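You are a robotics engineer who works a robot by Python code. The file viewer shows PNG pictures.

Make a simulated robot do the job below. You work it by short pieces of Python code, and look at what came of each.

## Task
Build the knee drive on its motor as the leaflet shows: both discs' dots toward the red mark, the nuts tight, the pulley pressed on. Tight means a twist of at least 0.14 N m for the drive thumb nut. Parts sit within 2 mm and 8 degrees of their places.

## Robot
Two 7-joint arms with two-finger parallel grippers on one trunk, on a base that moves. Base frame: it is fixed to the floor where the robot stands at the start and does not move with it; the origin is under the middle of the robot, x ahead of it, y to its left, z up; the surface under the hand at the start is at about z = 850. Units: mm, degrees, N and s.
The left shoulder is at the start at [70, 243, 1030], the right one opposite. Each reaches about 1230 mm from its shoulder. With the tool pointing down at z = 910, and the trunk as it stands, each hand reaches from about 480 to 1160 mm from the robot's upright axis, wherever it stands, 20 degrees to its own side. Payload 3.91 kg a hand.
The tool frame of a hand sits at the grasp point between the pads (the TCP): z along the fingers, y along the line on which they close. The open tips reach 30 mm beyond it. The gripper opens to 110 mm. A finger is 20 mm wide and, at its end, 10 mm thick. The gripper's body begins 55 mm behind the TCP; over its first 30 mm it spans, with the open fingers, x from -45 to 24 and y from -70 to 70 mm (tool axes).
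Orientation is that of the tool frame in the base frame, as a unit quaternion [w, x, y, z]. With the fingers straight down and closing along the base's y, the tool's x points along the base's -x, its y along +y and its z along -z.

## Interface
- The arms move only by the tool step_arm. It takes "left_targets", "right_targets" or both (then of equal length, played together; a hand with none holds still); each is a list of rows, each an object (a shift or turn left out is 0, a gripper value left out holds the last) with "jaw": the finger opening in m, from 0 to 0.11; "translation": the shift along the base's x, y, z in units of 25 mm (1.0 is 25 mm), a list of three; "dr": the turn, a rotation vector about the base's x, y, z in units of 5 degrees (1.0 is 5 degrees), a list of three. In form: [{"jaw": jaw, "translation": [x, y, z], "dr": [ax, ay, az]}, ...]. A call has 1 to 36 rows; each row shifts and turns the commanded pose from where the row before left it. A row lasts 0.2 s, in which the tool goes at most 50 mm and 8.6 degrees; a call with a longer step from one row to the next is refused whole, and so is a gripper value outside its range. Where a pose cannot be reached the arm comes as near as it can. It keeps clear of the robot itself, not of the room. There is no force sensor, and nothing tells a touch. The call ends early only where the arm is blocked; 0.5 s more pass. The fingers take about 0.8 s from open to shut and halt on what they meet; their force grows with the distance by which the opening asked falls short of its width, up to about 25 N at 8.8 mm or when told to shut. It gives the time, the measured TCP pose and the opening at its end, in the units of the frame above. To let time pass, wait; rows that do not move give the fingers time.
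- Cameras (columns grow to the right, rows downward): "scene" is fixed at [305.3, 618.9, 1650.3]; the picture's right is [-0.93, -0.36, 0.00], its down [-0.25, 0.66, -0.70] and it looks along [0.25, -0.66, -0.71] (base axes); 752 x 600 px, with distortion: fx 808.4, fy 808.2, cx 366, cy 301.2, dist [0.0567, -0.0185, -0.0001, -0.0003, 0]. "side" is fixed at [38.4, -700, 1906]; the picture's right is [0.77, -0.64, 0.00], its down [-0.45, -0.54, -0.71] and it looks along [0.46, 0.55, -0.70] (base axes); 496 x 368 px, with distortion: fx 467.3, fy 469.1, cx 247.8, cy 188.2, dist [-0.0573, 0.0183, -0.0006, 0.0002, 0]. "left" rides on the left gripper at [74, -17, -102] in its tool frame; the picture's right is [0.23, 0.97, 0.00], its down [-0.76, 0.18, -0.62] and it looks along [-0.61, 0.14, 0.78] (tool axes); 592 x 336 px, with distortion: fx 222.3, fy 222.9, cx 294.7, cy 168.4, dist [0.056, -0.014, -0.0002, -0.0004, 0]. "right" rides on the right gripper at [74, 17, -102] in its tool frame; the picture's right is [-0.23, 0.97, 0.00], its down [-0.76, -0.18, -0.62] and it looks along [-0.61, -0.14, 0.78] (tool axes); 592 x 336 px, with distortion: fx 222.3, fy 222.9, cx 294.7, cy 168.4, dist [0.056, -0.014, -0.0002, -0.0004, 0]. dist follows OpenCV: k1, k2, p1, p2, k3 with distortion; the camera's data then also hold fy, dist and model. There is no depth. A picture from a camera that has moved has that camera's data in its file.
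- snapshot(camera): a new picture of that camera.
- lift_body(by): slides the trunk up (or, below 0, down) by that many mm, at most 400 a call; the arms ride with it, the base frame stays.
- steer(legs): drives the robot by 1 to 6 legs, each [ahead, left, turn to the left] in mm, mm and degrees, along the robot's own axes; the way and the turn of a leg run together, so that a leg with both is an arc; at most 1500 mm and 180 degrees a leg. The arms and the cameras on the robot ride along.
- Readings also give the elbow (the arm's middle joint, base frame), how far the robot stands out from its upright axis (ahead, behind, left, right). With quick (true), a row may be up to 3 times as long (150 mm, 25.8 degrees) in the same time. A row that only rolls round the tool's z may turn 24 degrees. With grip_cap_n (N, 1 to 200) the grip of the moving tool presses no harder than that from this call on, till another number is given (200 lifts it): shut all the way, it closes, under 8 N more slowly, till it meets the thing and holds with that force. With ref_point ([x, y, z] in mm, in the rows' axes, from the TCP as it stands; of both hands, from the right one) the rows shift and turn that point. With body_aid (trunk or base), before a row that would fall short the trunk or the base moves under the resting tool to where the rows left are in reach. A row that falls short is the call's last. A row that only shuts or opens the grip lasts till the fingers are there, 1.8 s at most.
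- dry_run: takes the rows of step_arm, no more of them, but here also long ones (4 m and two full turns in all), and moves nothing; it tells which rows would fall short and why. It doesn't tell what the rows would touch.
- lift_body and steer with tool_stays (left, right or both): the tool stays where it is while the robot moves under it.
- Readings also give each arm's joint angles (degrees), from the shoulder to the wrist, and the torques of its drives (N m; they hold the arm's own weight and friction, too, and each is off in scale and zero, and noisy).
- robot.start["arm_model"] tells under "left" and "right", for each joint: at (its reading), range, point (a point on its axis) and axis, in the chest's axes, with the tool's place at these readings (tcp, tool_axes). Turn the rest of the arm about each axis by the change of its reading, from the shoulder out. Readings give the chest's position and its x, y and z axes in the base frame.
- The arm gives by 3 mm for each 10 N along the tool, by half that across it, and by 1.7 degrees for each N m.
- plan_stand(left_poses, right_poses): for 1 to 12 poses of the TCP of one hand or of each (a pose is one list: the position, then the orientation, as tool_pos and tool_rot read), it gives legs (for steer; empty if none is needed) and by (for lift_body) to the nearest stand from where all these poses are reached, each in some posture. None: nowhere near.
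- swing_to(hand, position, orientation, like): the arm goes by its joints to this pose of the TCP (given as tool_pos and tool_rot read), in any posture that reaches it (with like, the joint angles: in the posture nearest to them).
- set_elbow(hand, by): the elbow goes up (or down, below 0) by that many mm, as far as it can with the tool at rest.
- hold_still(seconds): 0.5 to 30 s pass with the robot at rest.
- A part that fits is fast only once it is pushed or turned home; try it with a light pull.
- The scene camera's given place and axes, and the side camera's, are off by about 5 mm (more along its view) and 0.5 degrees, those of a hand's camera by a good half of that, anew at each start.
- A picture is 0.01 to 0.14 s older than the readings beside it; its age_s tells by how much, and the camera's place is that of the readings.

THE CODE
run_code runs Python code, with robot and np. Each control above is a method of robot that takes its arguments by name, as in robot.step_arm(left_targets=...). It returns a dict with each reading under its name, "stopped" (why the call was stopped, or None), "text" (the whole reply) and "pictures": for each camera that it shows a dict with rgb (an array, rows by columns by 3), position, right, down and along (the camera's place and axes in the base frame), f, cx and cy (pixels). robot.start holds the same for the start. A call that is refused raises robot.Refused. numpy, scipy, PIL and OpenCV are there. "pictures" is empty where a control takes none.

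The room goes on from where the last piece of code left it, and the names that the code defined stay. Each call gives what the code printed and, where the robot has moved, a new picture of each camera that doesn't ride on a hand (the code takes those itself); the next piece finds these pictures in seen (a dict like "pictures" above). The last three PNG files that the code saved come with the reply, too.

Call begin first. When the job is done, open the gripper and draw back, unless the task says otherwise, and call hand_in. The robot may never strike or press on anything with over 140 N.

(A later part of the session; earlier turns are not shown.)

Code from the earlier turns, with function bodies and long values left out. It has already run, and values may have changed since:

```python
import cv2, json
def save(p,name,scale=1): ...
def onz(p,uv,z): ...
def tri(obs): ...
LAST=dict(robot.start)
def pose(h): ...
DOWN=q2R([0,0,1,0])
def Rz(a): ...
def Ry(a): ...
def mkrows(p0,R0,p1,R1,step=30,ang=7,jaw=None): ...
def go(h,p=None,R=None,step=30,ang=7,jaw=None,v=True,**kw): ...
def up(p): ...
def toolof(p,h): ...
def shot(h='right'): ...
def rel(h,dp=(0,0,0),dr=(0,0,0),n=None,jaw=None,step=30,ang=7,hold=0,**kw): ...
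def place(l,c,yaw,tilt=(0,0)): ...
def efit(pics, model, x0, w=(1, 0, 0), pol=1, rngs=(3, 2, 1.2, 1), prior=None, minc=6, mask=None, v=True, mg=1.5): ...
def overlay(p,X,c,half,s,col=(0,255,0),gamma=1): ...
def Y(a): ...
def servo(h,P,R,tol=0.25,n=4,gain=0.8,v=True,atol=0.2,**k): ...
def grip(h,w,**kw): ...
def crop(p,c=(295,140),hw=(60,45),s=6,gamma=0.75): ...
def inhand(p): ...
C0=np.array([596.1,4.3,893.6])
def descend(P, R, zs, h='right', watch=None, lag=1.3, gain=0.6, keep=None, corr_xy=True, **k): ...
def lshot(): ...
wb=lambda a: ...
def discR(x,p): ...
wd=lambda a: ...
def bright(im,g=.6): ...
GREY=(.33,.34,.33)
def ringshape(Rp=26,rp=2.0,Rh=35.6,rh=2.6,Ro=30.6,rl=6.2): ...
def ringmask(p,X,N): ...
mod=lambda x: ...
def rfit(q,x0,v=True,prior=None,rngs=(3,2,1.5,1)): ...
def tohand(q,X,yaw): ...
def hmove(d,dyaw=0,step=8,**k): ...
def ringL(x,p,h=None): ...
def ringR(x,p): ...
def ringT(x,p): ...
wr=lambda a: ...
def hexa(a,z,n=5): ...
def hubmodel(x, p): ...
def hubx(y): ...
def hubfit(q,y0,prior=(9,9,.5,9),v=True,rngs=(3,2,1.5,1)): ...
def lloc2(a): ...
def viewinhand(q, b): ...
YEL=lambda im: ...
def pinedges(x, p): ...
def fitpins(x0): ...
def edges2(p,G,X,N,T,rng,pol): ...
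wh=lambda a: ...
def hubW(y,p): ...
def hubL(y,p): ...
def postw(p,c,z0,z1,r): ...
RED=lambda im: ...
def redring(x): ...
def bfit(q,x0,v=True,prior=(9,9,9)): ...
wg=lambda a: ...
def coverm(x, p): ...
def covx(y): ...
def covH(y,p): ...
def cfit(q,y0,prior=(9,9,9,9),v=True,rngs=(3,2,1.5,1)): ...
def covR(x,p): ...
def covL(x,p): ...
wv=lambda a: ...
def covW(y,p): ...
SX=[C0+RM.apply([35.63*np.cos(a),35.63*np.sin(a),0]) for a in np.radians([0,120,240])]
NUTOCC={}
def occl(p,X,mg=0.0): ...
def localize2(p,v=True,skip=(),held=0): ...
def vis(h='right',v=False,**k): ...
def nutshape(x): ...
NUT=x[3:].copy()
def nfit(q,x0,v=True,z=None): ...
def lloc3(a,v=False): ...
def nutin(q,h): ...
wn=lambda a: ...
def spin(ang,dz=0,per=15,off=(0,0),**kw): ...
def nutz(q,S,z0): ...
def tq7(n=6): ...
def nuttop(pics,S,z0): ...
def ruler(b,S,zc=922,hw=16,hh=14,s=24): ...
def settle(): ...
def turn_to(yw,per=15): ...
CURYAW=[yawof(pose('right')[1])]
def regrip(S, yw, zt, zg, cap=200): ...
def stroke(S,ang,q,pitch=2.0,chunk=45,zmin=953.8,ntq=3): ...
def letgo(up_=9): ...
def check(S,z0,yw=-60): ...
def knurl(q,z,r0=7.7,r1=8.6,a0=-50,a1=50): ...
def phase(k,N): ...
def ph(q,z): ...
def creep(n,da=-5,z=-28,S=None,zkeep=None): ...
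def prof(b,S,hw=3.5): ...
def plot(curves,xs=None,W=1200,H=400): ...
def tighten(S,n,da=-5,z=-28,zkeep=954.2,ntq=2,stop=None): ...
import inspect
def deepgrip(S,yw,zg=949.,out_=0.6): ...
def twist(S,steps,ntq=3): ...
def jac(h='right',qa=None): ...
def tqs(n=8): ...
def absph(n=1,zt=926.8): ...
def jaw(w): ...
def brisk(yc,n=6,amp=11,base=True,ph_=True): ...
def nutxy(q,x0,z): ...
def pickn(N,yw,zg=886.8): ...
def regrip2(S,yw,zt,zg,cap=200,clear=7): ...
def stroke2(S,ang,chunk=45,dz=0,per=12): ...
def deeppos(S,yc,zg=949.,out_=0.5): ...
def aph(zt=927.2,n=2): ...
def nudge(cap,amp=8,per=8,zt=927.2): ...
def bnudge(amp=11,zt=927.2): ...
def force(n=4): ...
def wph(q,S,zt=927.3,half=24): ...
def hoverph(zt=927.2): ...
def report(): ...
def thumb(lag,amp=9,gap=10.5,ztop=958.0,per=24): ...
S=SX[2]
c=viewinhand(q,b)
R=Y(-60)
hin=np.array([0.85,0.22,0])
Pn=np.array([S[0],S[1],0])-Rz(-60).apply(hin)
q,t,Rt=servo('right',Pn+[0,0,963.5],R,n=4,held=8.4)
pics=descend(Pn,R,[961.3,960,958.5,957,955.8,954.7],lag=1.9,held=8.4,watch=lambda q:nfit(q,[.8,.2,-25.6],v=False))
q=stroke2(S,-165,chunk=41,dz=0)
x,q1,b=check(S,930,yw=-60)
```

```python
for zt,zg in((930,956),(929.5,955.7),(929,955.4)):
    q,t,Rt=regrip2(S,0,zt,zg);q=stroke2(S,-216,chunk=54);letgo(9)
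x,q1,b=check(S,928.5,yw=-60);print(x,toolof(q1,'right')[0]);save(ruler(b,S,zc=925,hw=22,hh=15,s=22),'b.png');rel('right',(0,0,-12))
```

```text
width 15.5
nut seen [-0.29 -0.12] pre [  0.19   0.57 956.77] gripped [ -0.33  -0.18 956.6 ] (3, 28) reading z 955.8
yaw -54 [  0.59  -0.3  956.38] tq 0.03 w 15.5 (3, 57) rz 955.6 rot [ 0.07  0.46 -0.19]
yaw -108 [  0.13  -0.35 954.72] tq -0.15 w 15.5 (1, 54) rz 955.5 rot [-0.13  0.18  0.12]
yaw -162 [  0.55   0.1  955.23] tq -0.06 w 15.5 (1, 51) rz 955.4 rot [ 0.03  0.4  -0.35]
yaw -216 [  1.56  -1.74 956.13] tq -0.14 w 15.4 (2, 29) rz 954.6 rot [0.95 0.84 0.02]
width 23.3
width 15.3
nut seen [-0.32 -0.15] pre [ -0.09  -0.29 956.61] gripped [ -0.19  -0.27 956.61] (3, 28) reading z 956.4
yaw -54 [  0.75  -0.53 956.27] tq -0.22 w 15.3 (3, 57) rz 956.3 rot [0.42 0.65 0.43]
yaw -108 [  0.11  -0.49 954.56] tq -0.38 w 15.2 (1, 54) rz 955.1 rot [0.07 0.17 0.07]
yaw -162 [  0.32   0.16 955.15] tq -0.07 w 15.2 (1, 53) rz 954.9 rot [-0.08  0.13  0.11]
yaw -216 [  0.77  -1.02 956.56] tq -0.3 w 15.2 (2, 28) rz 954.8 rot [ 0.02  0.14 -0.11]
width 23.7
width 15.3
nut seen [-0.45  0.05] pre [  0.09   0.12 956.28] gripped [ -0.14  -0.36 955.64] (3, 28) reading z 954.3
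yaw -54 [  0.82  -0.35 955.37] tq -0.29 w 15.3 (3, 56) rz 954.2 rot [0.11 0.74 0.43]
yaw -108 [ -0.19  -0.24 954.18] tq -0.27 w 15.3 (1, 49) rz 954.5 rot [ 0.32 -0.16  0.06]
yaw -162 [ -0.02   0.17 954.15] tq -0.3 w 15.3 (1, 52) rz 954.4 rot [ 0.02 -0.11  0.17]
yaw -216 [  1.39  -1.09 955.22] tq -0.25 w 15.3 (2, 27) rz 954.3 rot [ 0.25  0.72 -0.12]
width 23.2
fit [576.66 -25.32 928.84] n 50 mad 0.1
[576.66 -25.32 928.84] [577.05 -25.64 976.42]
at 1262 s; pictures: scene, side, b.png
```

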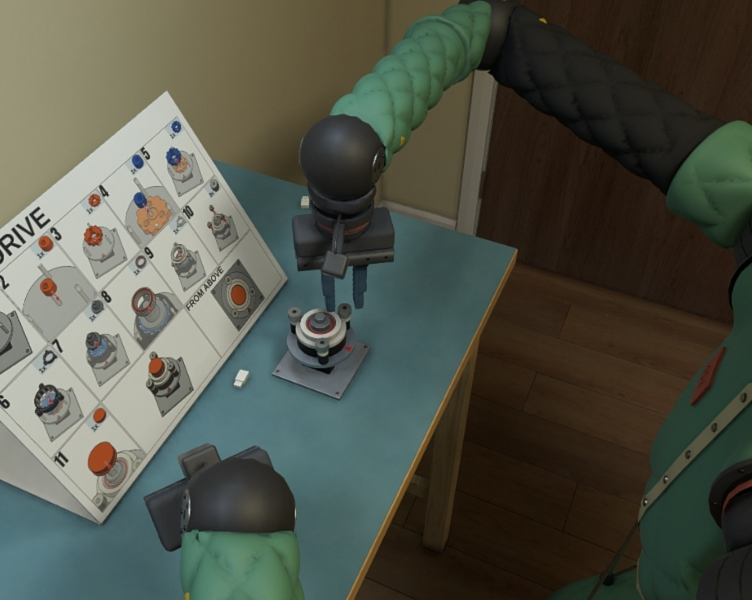

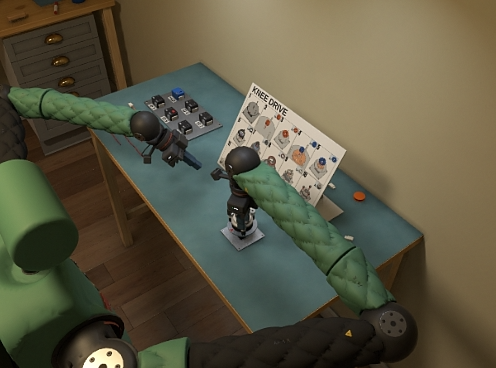

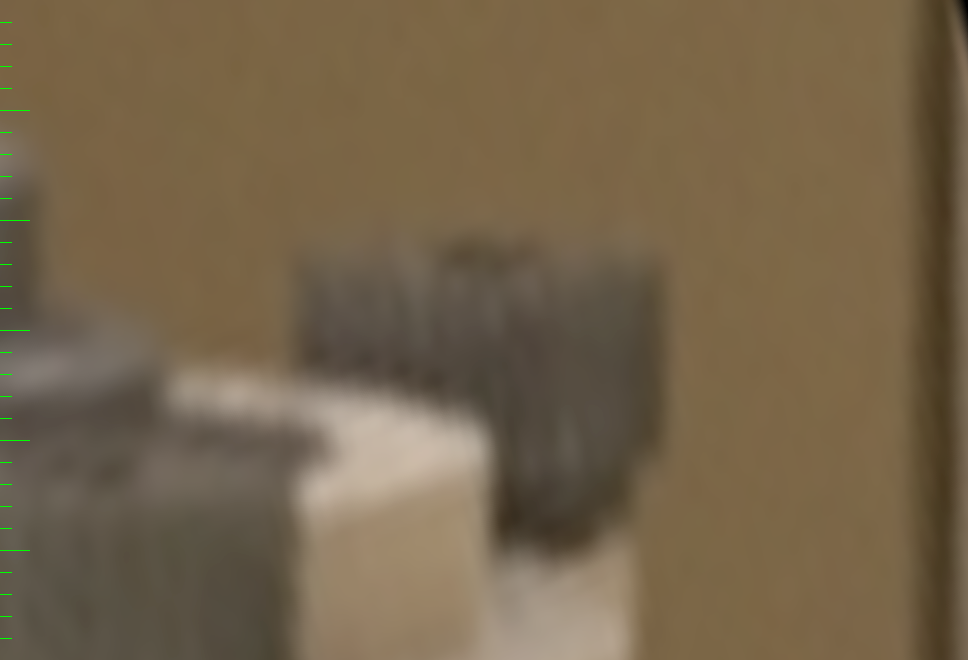

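```python
for zt,zg in((928.6,955.3),(928.1,955.3),(927.6,955.3)):
    q,t,Rt=regrip2(S,0,zt,zg);q=stroke2(S,-216,chunk=54,per=18,dz=0.3);letgo(9)
x,q1,b=check(S,927.5,yw=-60);print(x,toolof(q1,'right')[0]);save(ruler(b,S,zc=925,hw=22,hh=15,s=22),'b.png');rel('right',(0,0,-12))
```

```text
width 15.4
nut seen [-0.36 -0.12] pre [  0.1    0.25 954.51] gripped [  0.22   0.03 954.82] (3, 26) reading z 954.1
yaw -54 [  0.84  -0.48 954.83] tq -0.26 w 15.4 (3, 56) rz 954.2 rot [0.07 0.64 0.46]
yaw -108 [  1.93   1.51 957.9 ] tq -0.06 w 15.4 (1, 47) rz 954.1 rot [ 0.27  1.27 -0.89]
yaw -162 [  0.15   0.16 953.98] tq -0.12 w 15.4 (1, 52) rz 953.5 rot [-0.18  0.2   0.04]
yaw -216 [  1.04  -1.42 954.65] tq -0.16 w 15.4 (2, 29) rz 953.4 rot [0.99 0.78 0.33]
width 23.5
width 15.2
nut seen [-0.58  0.04] pre [  0.    -0.09 956.54] gripped [ -0.03  -0.1  956.12] (3, 28) reading z 955.9
yaw -54 [  0.88  -0.64 955.96] tq -0.38 w 15.2 (3, 57) rz 955.8 rot [0.3  0.69 1.02]
yaw -108 [  1.72   1.11 958.88] tq -0.04 w 15.2 (1, 47) rz 954.7 rot [ 0.47  1.15 -1.06]
yaw -162 [ -0.05  -0.05 954.75] tq -0.21 w 15.2 (1, 52) rz 954.5 rot [ 0.04  0.1  -0.  ]
yaw -216 [  1.11  -1.65 955.96] tq -0.12 w 15.2 (2, 28) rz 954.2 rot [ 0.83  0.76 -0.01]
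width 22.9
width 15.6
nut seen [-0.52 -0.01] pre [ -0.64  -0.69 955.87] gripped [ -0.19  -0.3  955.42] (3, 28) reading z 954.6
yaw -54 [  0.57  -0.54 955.46] tq 0.0 w 15.6 (3, 55) rz 954.5 rot [ 0.4   0.56 -0.34]
yaw -108 [  0.26  -0.49 954.15] tq 0.0 w 15.6 (1, 49) rz 955.3 rot [-0.17 -0.04 -0.22]
yaw -162 [  0.29   0.17 954.34] tq 0.16 w 15.6 (1, 50) rz 955.2 rot [-0.15  0.25 -0.47]
yaw -216 [  1.6   -2.16 955.39] tq -0.22 w 15.7 (2, 29) rz 955.2 rot [1.12 0.9  0.64]
width 23.5
fit [576.72 -25.37 927.25] n 47 mad 0.14
[576.72 -25.37 927.25] [577.01 -26.04 976.5 ]
at 1307 s; pictures: scene, side, b.png
```

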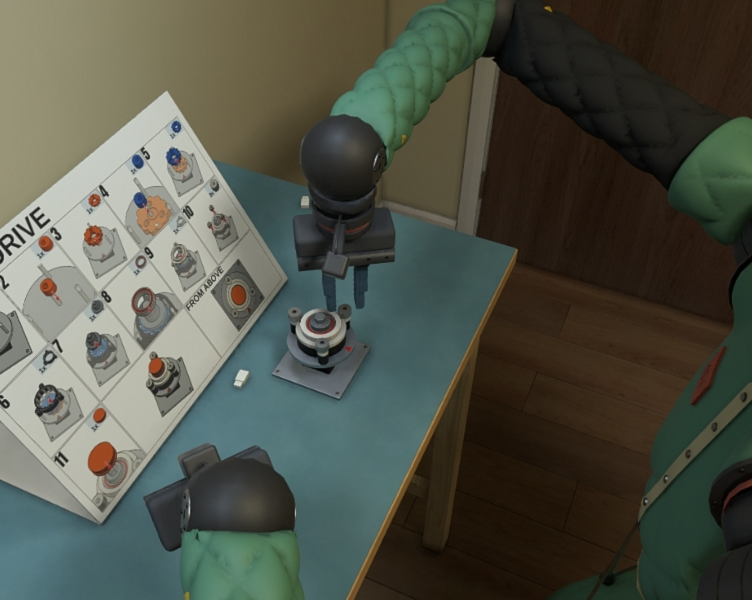

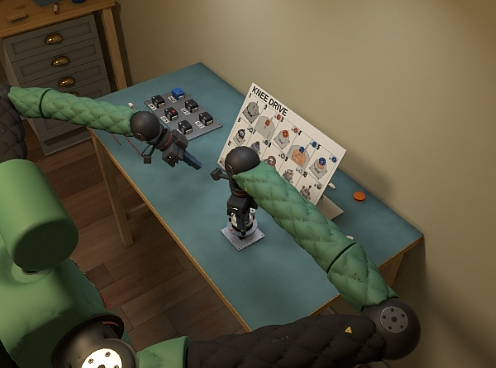

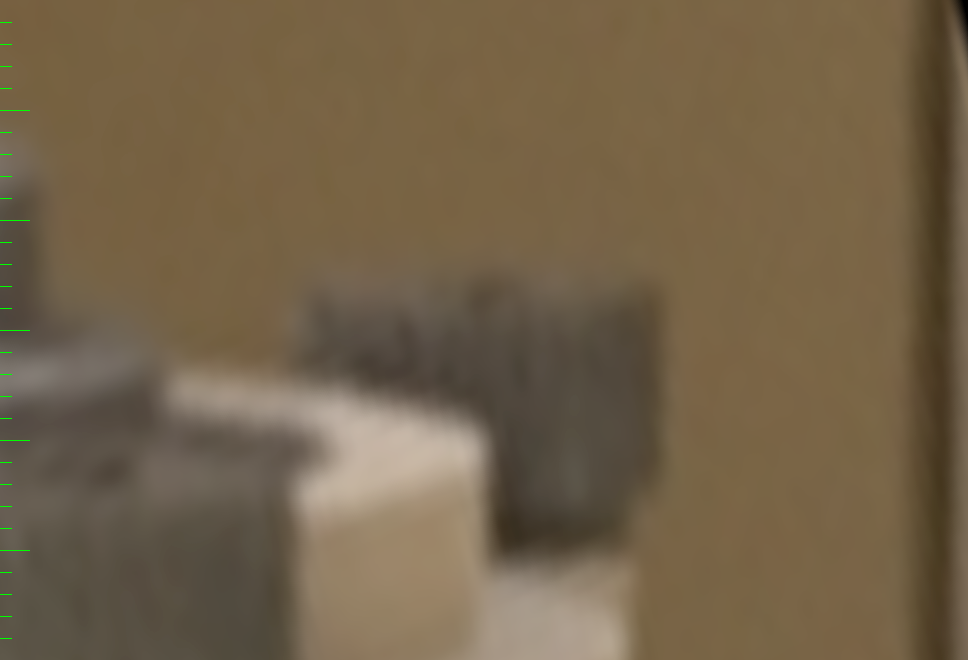

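```python
S=SX[2]+[.35,-.1,0];YC=-60
HP=[hoverph()];print(HP[-1]);T0=tqs(6);Jv,Jw,_=jac()
for lag,amp in((18,9),(23,9),(23,40),(23,40),(23,9)):
    thumb(lag,amp=amp,ztop=958.0);report()
```

```text
(array([9.7 , 5.31, 5.2 , 4.8 ]), array([14.32,  2.03,  7.07, 12.4 ]), array([  0.03,   0.54, 961.01]))
lag 18 F [  3.33   7.08 -49.92] tq 0.11 at [  0.02   0.12 958.38] w 10.3
   adv [ 1.1  0.2 -0.6 -0.5] amp [17.  5.  7. 10.]
lag 23 F [  4.75   3.47 -62.51] tq 0.01 at [ -0.35  -0.11 958.21] w 10.5
   adv [8.6 8.6 8.5 9. ] amp [14. 10. 10. 17.]
lag 23 F [  1.61   3.85 -61.58] tq 0.07 at [ -0.11  -0.99 958.1 ] w 10.0
   adv [7.5 8.1 8.3 7.7] amp [14.  6.  7. 14.]
lag 23 F [  4.59   1.93 -58.51] tq 0.17 at [ -0.87  -0.96 958.25] w 10.2
   adv [4.9 3.7 4.  4.1] amp [14.  9.  8. 15.]
lag 23 F [ -0.03   3.48 -61.46] tq 0.05 at [  0.47  -1.   958.36] w 9.7
   adv [0.1 3.4 3.5 3.5] amp [15.  6.  4. 11.]
at 1350 s; pictures: scene, side
```

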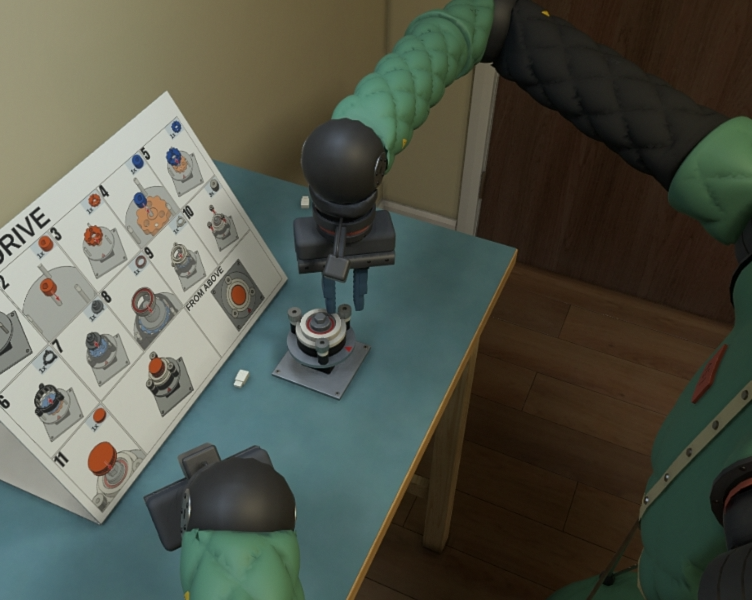

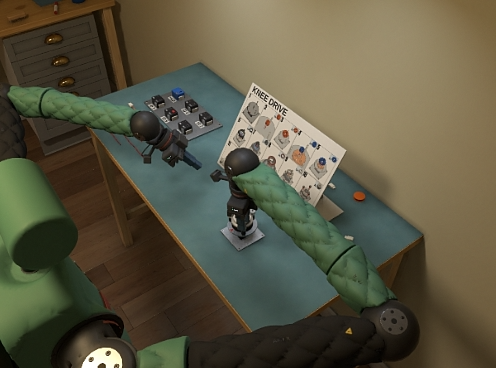

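```python
for lag,amp in((23,24),(23,9)):
    thumb(lag,amp=amp,ztop=958.2);report()
NUTOCC[2]=(SX[2][0],SX[2][1],8.4,915,927.3)
for k,yc in((0,-3.7),(1,-63.7)):
    rel('right',(0,0,20));S=SX[k];YC=yc;del NUTOCC[k]
    turn_to(YC);go('right',[S[0],S[1],981],Y(YC));rel('right',(0,0,-14))
    HP=[hoverph()];print(k,HP[-1]);T0=tqs(6);Jv,Jw,_=jac()
    for lag,amp in((23,9),(23,24)):
        thumb(lag,amp=amp,ztop=958.1);report()
    NUTOCC[k]=(S[0],S[1],8.4,915,927.3)
```

```text
lag 23 F [  0.94   4.95 -62.25] tq -0.09 at [  0.67  -0.64 958.31] w 10.6
   adv [3.  1.9 0.7 0.5] amp [18.  7.  5. 11.]
lag 23 F [  4.28   2.24 -60.59] tq -0.11 at [  0.14  -0.14 958.29] w 10.2
   adv [0.6 0.8 3.6 2.5] amp [13.  3.  3.  8.]
right at [635.2   1.  979.9] err [ 3.54 -1.03 -1.1 ] rot err [ 0.34 -0.13  0.03] w 23.5
0 (array([ 6.65,  0.03, 10.94, 11.7 ]), array([ 6.35,  7.55,  3.97, 13.2 ]), array([  0.16,  -0.48, 960.89]))
lag 23 F [  2.9    1.17 -57.38] tq -0.11 at [  0.36   0.23 957.82] w 10.9
   adv [-0.1  3.9 -1.6  0.7] amp [5. 5. 3. 3.]
lag 23 F [  5.5    2.25 -53.59] tq 0.07 at [ -0.24  -0.95 957.92] w 10.9
   adv [1.2 6.2 9.2 8.2] amp [7. 3. 5. 4.]
right at [582.1  35.6 980.3] err [ 1.81 -0.63 -0.7 ] rot err [ 0.06  0.1  -0.06] w 23.5
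1 (array([5.54, 5.63, 8.53, 6.7 ]), array([20.24, 12.61,  2.51,  1.9 ]), array([ -0.51,  -0.43, 960.48]))
lag 23 F [  5.92   2.69 -57.92] tq 0.21 at [ -0.32   0.21 958.27] w 10.9
   adv [0.4 0.6 3.6 2.2] amp [21. 14.  4.  8.]
lag 23 F [  5.33   2.12 -57.86] tq -0.05 at [  1.39  -0.77 958.18] w 10.9
   adv [1.1 0.2 9.7 9.8] amp [16. 15.  7.  9.]
at 1413 s; pictures: scene, side
```

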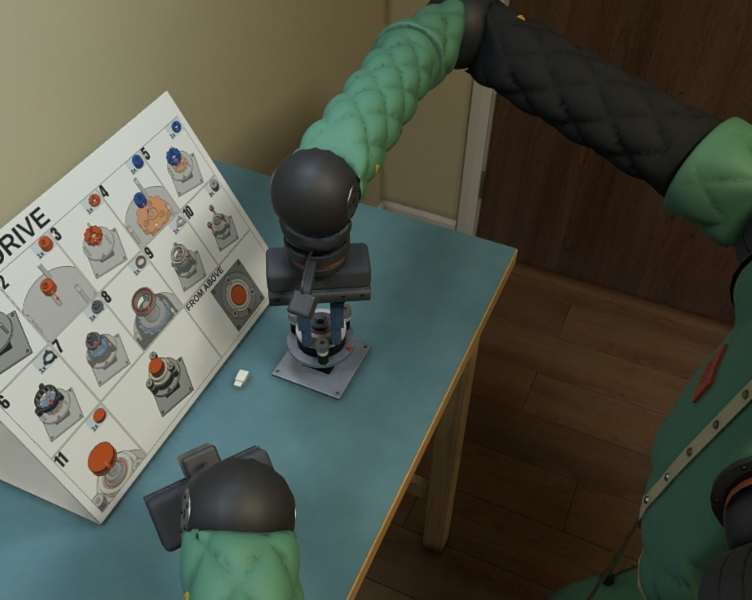

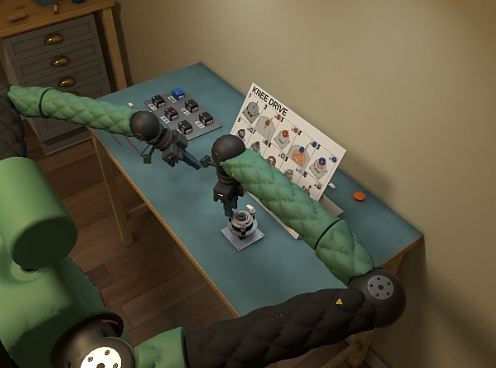

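```python
rel('right',(0,0,25));grip('right',70)
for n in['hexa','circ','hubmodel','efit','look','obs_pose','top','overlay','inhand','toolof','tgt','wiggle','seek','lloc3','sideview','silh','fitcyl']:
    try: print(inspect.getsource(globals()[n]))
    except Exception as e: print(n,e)
print(hubx)
```

```text
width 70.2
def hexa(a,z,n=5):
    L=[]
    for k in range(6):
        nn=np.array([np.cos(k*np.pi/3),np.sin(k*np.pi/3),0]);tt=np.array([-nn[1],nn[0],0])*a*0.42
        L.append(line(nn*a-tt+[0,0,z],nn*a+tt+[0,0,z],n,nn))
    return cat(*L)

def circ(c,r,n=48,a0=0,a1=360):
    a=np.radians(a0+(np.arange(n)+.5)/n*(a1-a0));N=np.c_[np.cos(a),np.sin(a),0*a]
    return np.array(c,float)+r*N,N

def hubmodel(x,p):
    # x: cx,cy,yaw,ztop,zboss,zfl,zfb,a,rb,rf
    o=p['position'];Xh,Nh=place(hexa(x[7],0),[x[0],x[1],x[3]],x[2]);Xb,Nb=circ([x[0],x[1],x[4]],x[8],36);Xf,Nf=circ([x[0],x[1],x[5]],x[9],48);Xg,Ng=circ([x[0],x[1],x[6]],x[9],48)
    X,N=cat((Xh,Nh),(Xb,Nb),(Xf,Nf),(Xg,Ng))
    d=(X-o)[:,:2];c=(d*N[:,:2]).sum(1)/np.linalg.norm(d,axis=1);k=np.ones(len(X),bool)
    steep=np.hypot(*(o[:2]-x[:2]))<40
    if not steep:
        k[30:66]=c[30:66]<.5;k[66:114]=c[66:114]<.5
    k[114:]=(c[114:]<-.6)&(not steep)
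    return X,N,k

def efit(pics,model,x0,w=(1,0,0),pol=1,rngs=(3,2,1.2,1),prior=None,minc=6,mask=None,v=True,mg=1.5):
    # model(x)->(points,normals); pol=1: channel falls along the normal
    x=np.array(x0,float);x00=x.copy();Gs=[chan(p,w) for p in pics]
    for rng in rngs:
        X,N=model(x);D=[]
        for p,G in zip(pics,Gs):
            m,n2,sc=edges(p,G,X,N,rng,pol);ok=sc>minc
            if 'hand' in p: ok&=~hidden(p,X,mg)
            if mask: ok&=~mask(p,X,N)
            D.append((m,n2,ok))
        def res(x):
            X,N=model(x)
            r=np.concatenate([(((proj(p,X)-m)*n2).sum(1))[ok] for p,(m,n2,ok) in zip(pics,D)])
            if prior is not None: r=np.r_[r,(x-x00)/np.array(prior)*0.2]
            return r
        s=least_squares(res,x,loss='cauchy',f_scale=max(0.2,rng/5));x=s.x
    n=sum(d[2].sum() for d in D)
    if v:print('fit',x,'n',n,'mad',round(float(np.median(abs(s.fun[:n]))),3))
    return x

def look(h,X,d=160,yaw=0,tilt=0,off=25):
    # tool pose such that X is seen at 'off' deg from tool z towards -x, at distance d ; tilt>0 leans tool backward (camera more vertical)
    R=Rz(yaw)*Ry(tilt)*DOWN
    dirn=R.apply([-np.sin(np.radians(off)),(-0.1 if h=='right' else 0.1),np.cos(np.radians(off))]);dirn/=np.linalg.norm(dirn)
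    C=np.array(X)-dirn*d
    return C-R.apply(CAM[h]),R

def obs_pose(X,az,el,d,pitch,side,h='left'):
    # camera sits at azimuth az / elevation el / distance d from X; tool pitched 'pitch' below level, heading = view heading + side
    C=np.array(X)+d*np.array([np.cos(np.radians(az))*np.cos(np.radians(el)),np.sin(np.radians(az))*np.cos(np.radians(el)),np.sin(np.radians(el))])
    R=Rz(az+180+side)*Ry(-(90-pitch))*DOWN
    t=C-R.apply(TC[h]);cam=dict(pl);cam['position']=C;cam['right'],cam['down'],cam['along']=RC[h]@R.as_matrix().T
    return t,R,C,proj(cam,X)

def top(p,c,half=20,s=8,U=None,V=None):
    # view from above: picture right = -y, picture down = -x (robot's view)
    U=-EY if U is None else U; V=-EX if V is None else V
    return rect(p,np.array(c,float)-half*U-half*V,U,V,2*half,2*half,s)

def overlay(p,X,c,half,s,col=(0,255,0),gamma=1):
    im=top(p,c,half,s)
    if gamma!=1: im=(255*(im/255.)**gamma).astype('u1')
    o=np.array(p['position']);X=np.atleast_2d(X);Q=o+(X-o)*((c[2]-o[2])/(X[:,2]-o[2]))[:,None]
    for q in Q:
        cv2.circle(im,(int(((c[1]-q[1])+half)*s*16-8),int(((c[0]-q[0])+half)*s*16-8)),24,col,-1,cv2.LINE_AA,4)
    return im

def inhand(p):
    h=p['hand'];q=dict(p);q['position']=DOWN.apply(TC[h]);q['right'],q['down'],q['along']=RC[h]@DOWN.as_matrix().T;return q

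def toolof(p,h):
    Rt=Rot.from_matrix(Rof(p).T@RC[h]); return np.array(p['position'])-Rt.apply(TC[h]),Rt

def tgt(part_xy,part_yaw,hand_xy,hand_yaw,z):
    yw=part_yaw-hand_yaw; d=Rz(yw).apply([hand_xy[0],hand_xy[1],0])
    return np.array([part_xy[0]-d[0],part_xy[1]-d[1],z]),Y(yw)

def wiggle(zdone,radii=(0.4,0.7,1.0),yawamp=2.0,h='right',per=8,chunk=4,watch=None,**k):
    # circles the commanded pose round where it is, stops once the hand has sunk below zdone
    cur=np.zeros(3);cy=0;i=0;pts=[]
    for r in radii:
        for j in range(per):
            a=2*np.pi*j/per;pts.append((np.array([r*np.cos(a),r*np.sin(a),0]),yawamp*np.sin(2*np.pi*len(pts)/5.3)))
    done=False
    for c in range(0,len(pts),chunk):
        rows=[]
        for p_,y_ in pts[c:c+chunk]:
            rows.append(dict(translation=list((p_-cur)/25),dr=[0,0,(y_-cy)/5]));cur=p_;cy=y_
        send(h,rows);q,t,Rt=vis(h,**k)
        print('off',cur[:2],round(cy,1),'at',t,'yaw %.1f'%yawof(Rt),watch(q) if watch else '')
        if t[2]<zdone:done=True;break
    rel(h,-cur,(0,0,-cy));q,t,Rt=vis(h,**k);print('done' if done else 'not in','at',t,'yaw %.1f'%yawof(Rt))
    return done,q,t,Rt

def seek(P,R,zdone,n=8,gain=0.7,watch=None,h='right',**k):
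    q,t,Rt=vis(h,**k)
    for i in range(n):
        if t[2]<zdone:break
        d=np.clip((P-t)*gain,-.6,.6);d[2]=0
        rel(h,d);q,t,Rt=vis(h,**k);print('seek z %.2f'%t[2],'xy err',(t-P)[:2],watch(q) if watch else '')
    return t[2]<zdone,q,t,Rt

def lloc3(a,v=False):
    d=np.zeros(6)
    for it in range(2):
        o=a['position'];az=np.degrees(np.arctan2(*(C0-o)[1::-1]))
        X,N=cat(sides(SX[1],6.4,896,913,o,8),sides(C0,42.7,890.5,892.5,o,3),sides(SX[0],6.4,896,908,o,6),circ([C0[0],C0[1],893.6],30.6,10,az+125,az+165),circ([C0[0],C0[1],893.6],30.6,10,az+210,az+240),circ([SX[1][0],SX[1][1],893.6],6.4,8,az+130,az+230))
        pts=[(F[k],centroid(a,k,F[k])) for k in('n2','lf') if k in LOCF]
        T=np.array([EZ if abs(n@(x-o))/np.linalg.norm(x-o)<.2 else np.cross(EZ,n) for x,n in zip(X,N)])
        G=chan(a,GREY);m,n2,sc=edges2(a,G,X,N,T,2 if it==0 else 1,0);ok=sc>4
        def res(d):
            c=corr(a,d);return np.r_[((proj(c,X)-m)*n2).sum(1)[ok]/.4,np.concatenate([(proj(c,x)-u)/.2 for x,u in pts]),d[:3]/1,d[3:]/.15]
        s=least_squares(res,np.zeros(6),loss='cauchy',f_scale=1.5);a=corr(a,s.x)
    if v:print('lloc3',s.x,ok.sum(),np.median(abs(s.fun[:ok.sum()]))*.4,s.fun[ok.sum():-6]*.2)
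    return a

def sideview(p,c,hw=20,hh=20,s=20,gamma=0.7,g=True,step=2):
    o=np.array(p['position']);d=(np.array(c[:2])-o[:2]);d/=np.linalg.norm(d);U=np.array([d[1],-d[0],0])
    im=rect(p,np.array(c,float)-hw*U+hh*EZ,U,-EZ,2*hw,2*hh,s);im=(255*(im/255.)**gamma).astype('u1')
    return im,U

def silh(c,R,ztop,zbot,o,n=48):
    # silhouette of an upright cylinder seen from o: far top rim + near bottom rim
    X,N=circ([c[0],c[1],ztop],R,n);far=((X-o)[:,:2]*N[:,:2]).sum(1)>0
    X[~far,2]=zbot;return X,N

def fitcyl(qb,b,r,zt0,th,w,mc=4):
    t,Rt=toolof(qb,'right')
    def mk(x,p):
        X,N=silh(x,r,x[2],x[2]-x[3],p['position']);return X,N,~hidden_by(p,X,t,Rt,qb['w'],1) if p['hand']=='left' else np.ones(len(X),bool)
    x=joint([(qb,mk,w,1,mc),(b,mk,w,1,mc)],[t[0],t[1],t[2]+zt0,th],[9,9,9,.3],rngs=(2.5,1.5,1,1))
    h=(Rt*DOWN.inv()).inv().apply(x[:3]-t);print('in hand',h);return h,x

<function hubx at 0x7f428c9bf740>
at 1415 s; pictures: scene, side
```

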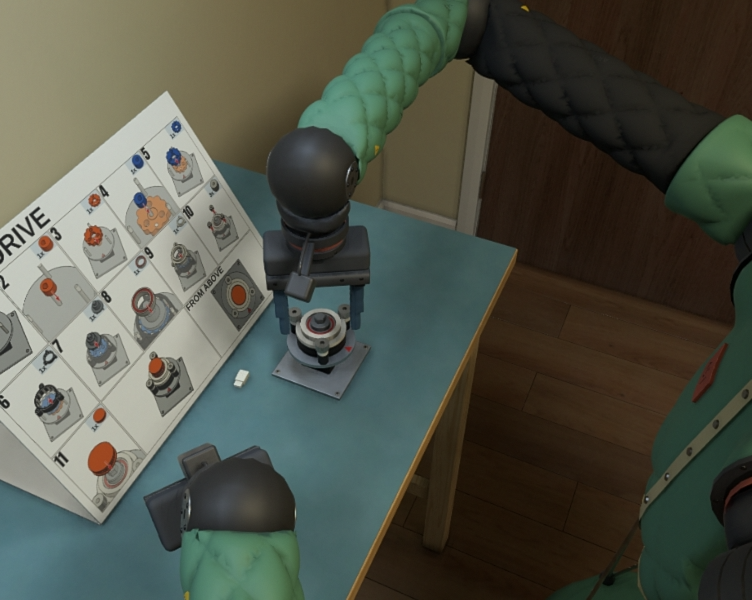

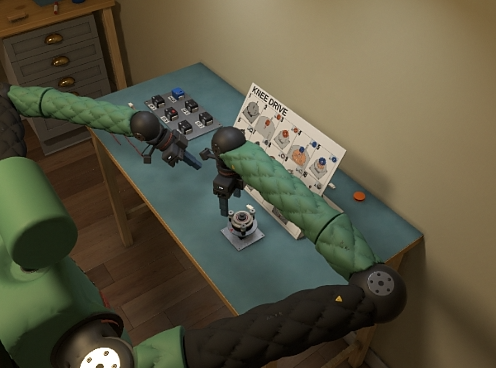

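```python
HB=[]
go('right',[C0[0],C0[1],980],Y(-63.7))
for yw in(-63.7,-3.7,56.3):
    turn_to(yw);go('right',[C0[0],C0[1],976],Y(yw),v=False);q,t,Rt=vis(v=True);HB.append(q)
mh=lambda x:place(hexa(x[4],0),[x[0],x[1],x[3]],x[2])
xh=efit(HB,mh,[596.2,4.3,-4,935.8,5.8],w=GREY,pol=0,rngs=(2,1.5,1,1),minc=2)
for q in HB: efit([q],lambda x:mh([x[0],x[1],x[2],xh[3],xh[4]]),xh[:3],w=GREY,pol=0,rngs=(1.5,1,1),minc=2)
save(np.hstack([overlay(q,mh(xh)[0],[xh[0],xh[1],xh[3]],16,18) for q in HB]),'a.png')
```

```text
right at [594.7   5.6 979.5] err [-1.4  1.3 -0.5] rot err [ 0.29 -0.18  0.1 ] w 70.2
loc2 [ 1.34 -0.57 -0.06  0.13 -0.3  -0.09] {'sFL': 0.27, 'sBL': 0.13} edges 69 0.2
loc2 [-0.5   1.54  0.6   0.52 -0.04  0.06] {'tri': 0.55, 'sFL': 0.13, 'sFR': 0.16} edges 66 0.19
loc2 [-3.07  1.82  1.31  0.33  0.39  0.23] {'tri': 0.55, 'sFL': 0.07, 'sFR': 0.07, 'sBR': 0.09} edges 66 0.18
fit [596.72   4.74  -0.13 934.65   5.81] n 82 mad 0.184
fit [596.56   4.82  -4.7 ] n 28 mad 0.16
fit [596.77   4.76  -0.12] n 29 mad 0.117
fit [596.71   4.55  -0.07] n 21 mad 0.221
at 1420 s; pictures: scene, side, a.png
```

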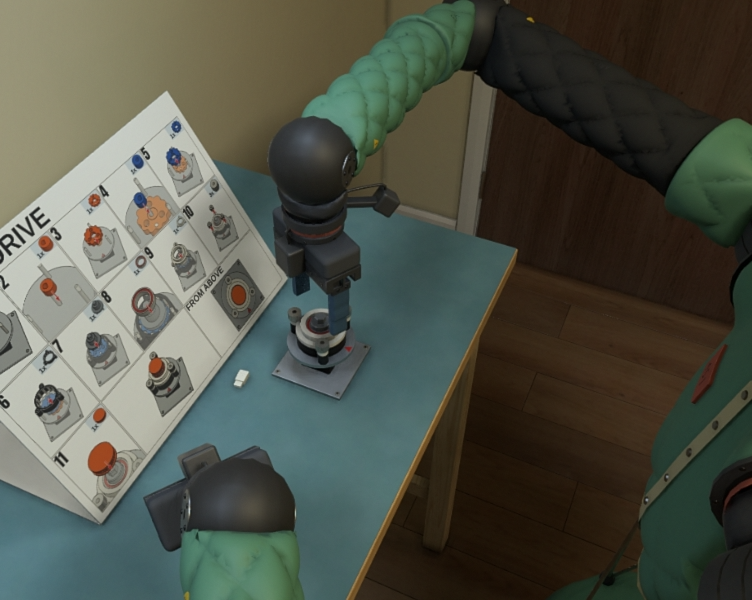

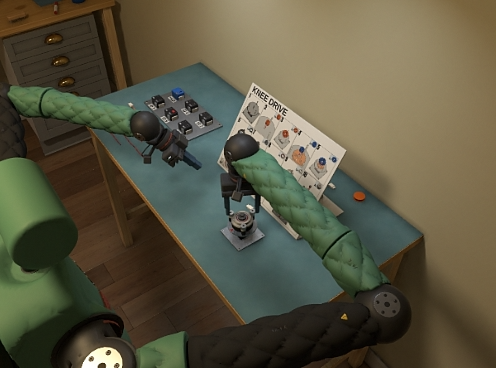

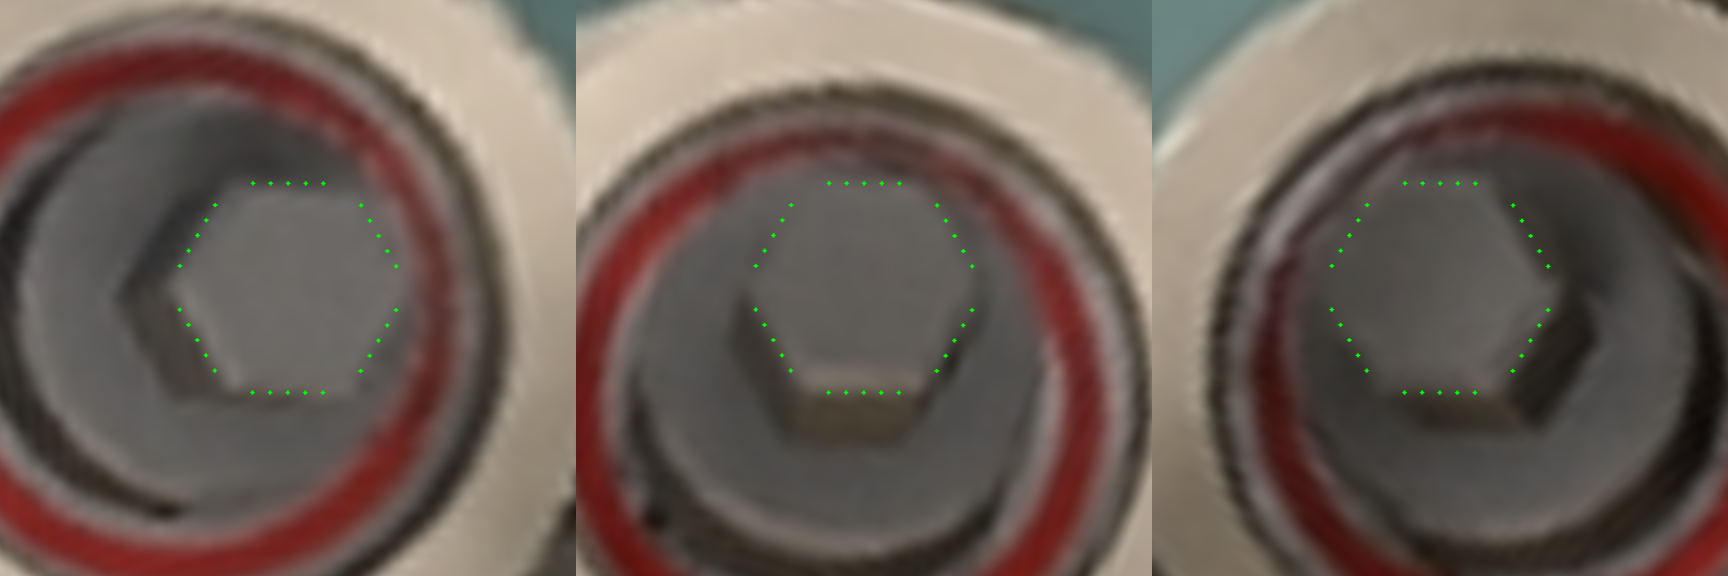

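```python
HEX=np.array([596.45,4.55,-2.0])
rel('right',(0,0,30));turn_to(0)
go('right',[640,-270,1010],Y(0));go('right',[840,-290,1000],Y(0));print(LAST['right_joint angles'],LAST['right_elbow'])
turn_to(25);settle();PA=shot();save(np.ascontiguousarray(cv2.resize(up(PA),None,fx=2.5,fy=2.5,interpolation=cv2.INTER_CUBIC)),'a.png');print(LAST['right_joint angles'])
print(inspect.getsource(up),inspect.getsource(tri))
```

```text
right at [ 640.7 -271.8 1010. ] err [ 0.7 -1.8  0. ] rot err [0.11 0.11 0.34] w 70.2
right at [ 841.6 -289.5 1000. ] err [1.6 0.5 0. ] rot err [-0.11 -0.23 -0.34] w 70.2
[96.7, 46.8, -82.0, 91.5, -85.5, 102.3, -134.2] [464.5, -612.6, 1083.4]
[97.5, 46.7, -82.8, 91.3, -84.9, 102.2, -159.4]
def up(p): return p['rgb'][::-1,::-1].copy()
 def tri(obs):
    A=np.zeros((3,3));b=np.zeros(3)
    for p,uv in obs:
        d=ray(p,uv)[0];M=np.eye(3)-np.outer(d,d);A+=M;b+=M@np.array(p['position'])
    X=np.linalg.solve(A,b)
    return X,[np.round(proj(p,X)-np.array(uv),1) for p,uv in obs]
at 1429 s; pictures: scene, side, a.png
```

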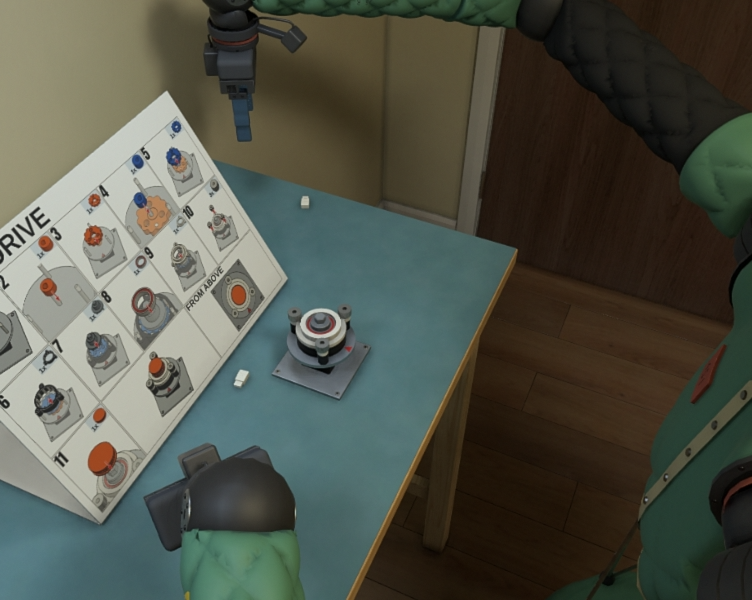

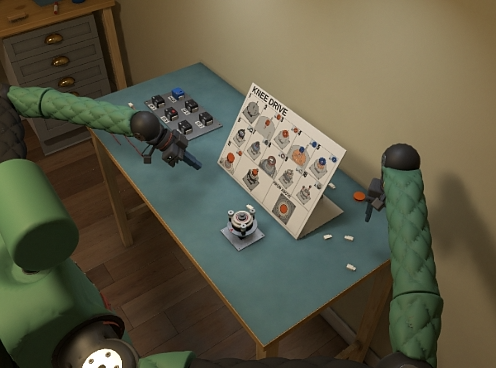

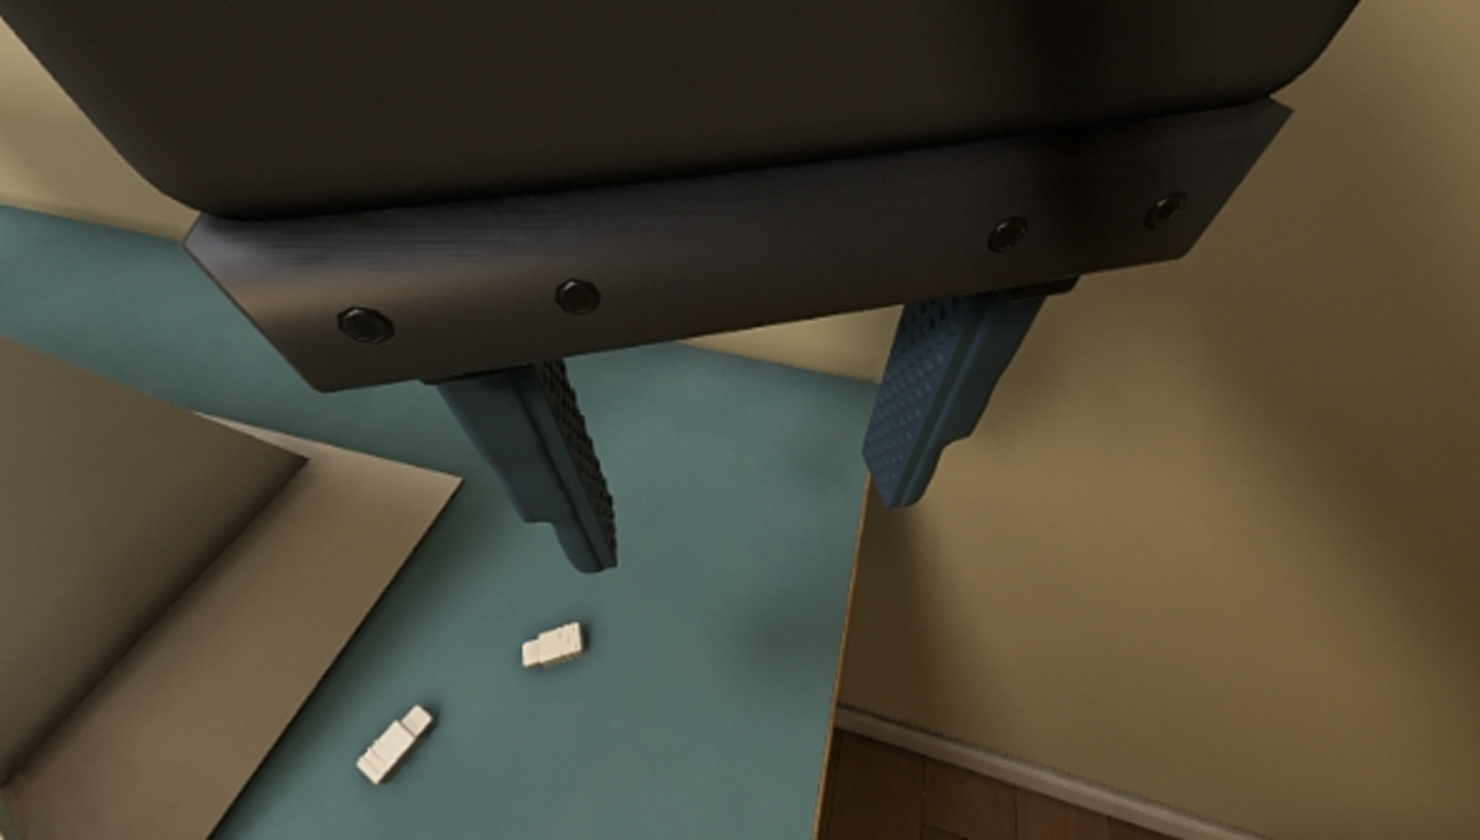

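```python
def fl(x,y,s=2.5): return (591.5-(x+.5)/s,335.5-(y+.5)/s)
for n,xy in dict(e1=(0,205),e2=(180,238),e3=(680,343),e4=(875,383),plate=(462,480),plate2=(195,412),foot=(308,459),foot2=(0,790)).items(): print(n,onz(PA,fl(*xy),850))
grip('right',110);turn_to(10)
R=Rz(30)*Ry(-28)*DOWN
go('right',[890,-265,985],R);print(LAST['right_joint angles'],LAST['right_elbow']);PB=shot();save(cv2.resize(up(PB),None,fx=2.5,fy=2.5,interpolation=cv2.INTER_CUBIC),'a.png')
```

```text
e1 [1047.92  336.07  850.  ]
e2 [1041.24  174.82  850.  ]
e3 [1013.92 -210.33  850.  ]
e4 [1004.96 -335.35  850.  ]
plate [ 891.07 -127.27  850.  ]
plate2 [902.83  37.67 850.  ]
foot [887.13 -42.69 850.  ]
foot2 [738.11 -34.04 850.  ]
width 109.9
right at [ 889.4 -263.8  984.3] err [-0.6  1.2 -0.7] rot err [-0.13  0.04  0.2 ] w 109.9
[91.1, 50.4, -77.5, 96.6, -95.9, 76.2, -163.6] [442.7, -636.1, 1045.1]
at 1432 s; pictures: scene, side, a.png
```

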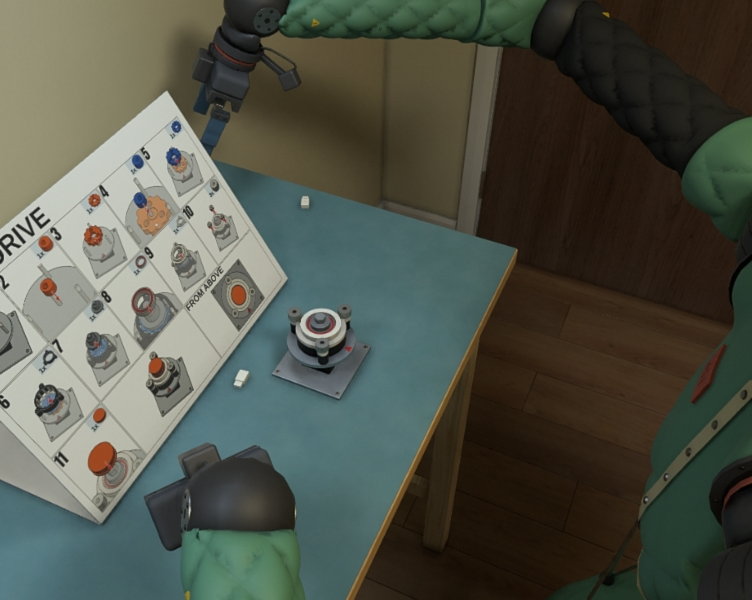

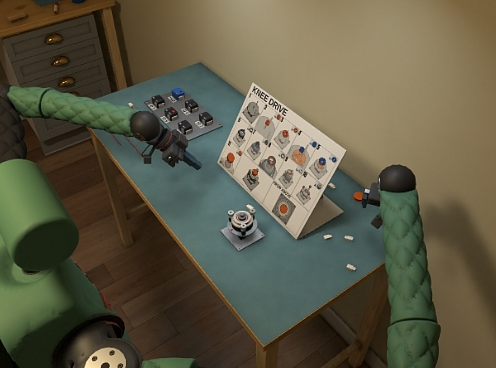

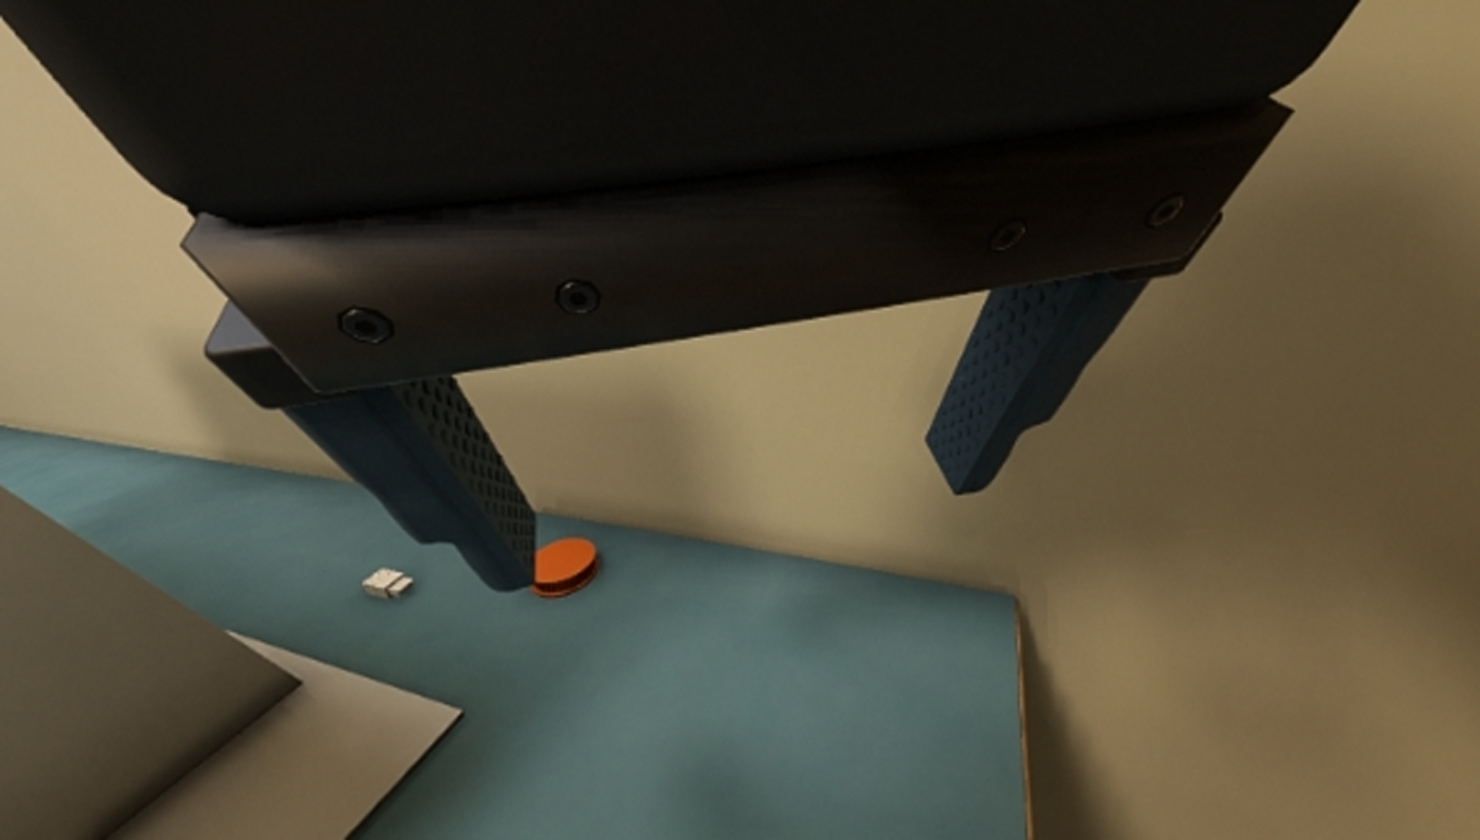

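```python
def boxpts(lo,hi,d=8):
    g=[np.linspace(a,b,max(2,int((b-a)/d)+1)) for a,b in zip(lo,hi)];X=np.array(np.meshgrid(*g)).reshape(3,-1).T
    return X[np.any(np.isclose(X,lo)|np.isclose(X,hi),1)]
def handpts(w):
    P=[boxpts([-10,w/2,10],[10,w/2+10,31]),boxpts([-10,-w/2-10,10],[10,-w/2,31]),boxpts([-12,w/2,-55],[12,w/2+18,10]),boxpts([-12,-w/2-18,-55],[12,-w/2,10]),
       boxpts([-45,-72,-85],[24,72,-55]),boxpts([-50,-78,-135],[32,78,-85]),boxpts([50,-12,-128],[102,46,-78])]
    return np.vstack(P)
B0=np.array([704,-118,850.]);BU=np.array([27,418,0.]);BV=np.array([152,-10,265.])
def dboard(X):
    u=np.clip((X-B0)@BU/(BU@BU),0,1);v=np.clip((X-B0)@BV/(BV@BV),0,1);return np.linalg.norm(X-(B0+u[:,None]*BU+v[:,None]*BV),axis=1)
def dwall(X): return 1020.3+0.067*(X[:,1]+120)-X[:,0]
def clear(t,R,w,elb=(460,-610,1080)):
    X=R.apply(handpts(w))+t;W=R.apply([0,0,-190])+t;A=W+np.linspace(0,1,40)[:,None]*(np.array(elb)-W)
    return dict(wall=round(min(dwall(X).min(),dwall(W[None])[0]-60)),board=round(dboard(X).min()),ball=round(dboard(W[None])[0]-60),arm=round(dboard(A).min()-50),table=round(X[:,2].min()-850,1))
PU=onz(PB,fl(564,560),863);print(PU)
PU=np.array([973,-119.6,850.])
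def gpose(PU,yw,th,h=2.0):
    R=Rz(yw)*Ry(th)*DOWN;corner=R.apply([-10,0,30.7]);return np.array([PU[0],PU[1],850+h])-corner,R
for yw in(-135,-142,-150):
    for th in(35,45):
        t,R=gpose(PU,yw,th);print(yw,th,t,clear(t,R,56),clear(t+[-10,-10,40],R,56),clear(t+[-30,-110,80],R,56))
```

```text
[ 971.83 -124.98  863.  ]
-135 35 [ 966.34 -126.26  882.88] {'wall': -7, 'board': 58, 'ball': 42, 'arm': 52, 'table': np.float64(1.8)} {'wall': 3, 'board': 34, 'ball': 34, 'arm': 44, 'table': np.float64(41.8)} {'wall': 16, 'board': 81, 'ball': 125, 'arm': 135, 'table': np.float64(81.8)}
-135 45 [ 962.65 -129.95  880.78] {'wall': 9, 'board': 57, 'ball': 56, 'arm': 66, 'table': np.float64(1.8)} {'wall': 19, 'board': 31, 'ball': 53, 'arm': 63, 'table': np.float64(41.8)} {'wall': 32, 'board': 91, 'ball': 148, 'arm': 158, 'table': np.float64(81.8)}
-142 35 [ 965.58 -125.4   882.88] {'wall': -5, 'board': 49, 'ball': 28, 'arm': 38, 'table': np.float64(1.8)} {'wall': 4, 'board': 27, 'ball': 21, 'arm': 31, 'table': np.float64(41.8)} {'wall': 17, 'board': 74, 'ball': 115, 'arm': 125, 'table': np.float64(81.8)}
-142 45 [ 961.47 -128.61  880.78] {'wall': 11, 'board': 52, 'ball': 39, 'arm': 49, 'table': np.float64(1.8)} {'wall': 21, 'board': 27, 'ball': 37, 'arm': 47, 'table': np.float64(41.8)} {'wall': 34, 'board': 82, 'ball': 135, 'arm': 145, 'table': np.float64(81.8)}
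-150 35 [ 964.84 -124.31  882.88] {'wall': -3, 'board': 46, 'ball': 13, 'arm': 23, 'table': np.float64(1.8)} {'wall': 7, 'board': 18, 'ball': 6, 'arm': 16, 'table': np.float64(41.8)} {'wall': 20, 'board': 64, 'ball': 102, 'arm': 112, 'table': np.float64(81.8)}
-150 45 [ 960.32 -126.92  880.78] {'wall': 14, 'board': 45, 'ball': 19, 'arm': 29, 'table': np.float64(1.8)} {'wall': 24, 'board': 20, 'ball': 19, 'arm': 29, 'table': np.float64(41.8)} {'wall': 37, 'board': 72, 'ball': 119, 'arm': 129, 'table': np.float64(81.8)}
at 1432 s; pictures: none, as the robot has not moved
```

```python
go('right',[820,-300,1020],Y(10),jaw=58);CURYAW[0]=10;turn_to(-140);print(LAST['right_joint angles'])
tG,RG=gpose(PU,-140,48);print(tG,clear(tG,RG,58))
p0,R0=pose('right');pre=tG+[-35,-110,80]
rows=mkrows(p0,R0,pre,RG,40,8)+mkrows(pre,RG,tG+[-10,-15,40],RG,40,8)+mkrows(tG+[-10,-15,40],RG,tG,RG,40,8)
r=robot.dry_run(right_targets=rows);print(r['text'])
```

```text
right at [ 819.2 -298.  1019.9] err [-0.8  2.  -0.1] rot err [-0.11 -0.01  0.1 ] w 57.7
[101.6, 48.8, -86.4, 93.7, -81.8, 101.6, 6.3]
[ 960.65 -129.96  879.97] {'wall': 10, 'board': 54, 'ball': 48, 'arm': 58, 'table': np.float64(1.8)}
every row is in reach
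at 1436 s; pictures: scene, side
```

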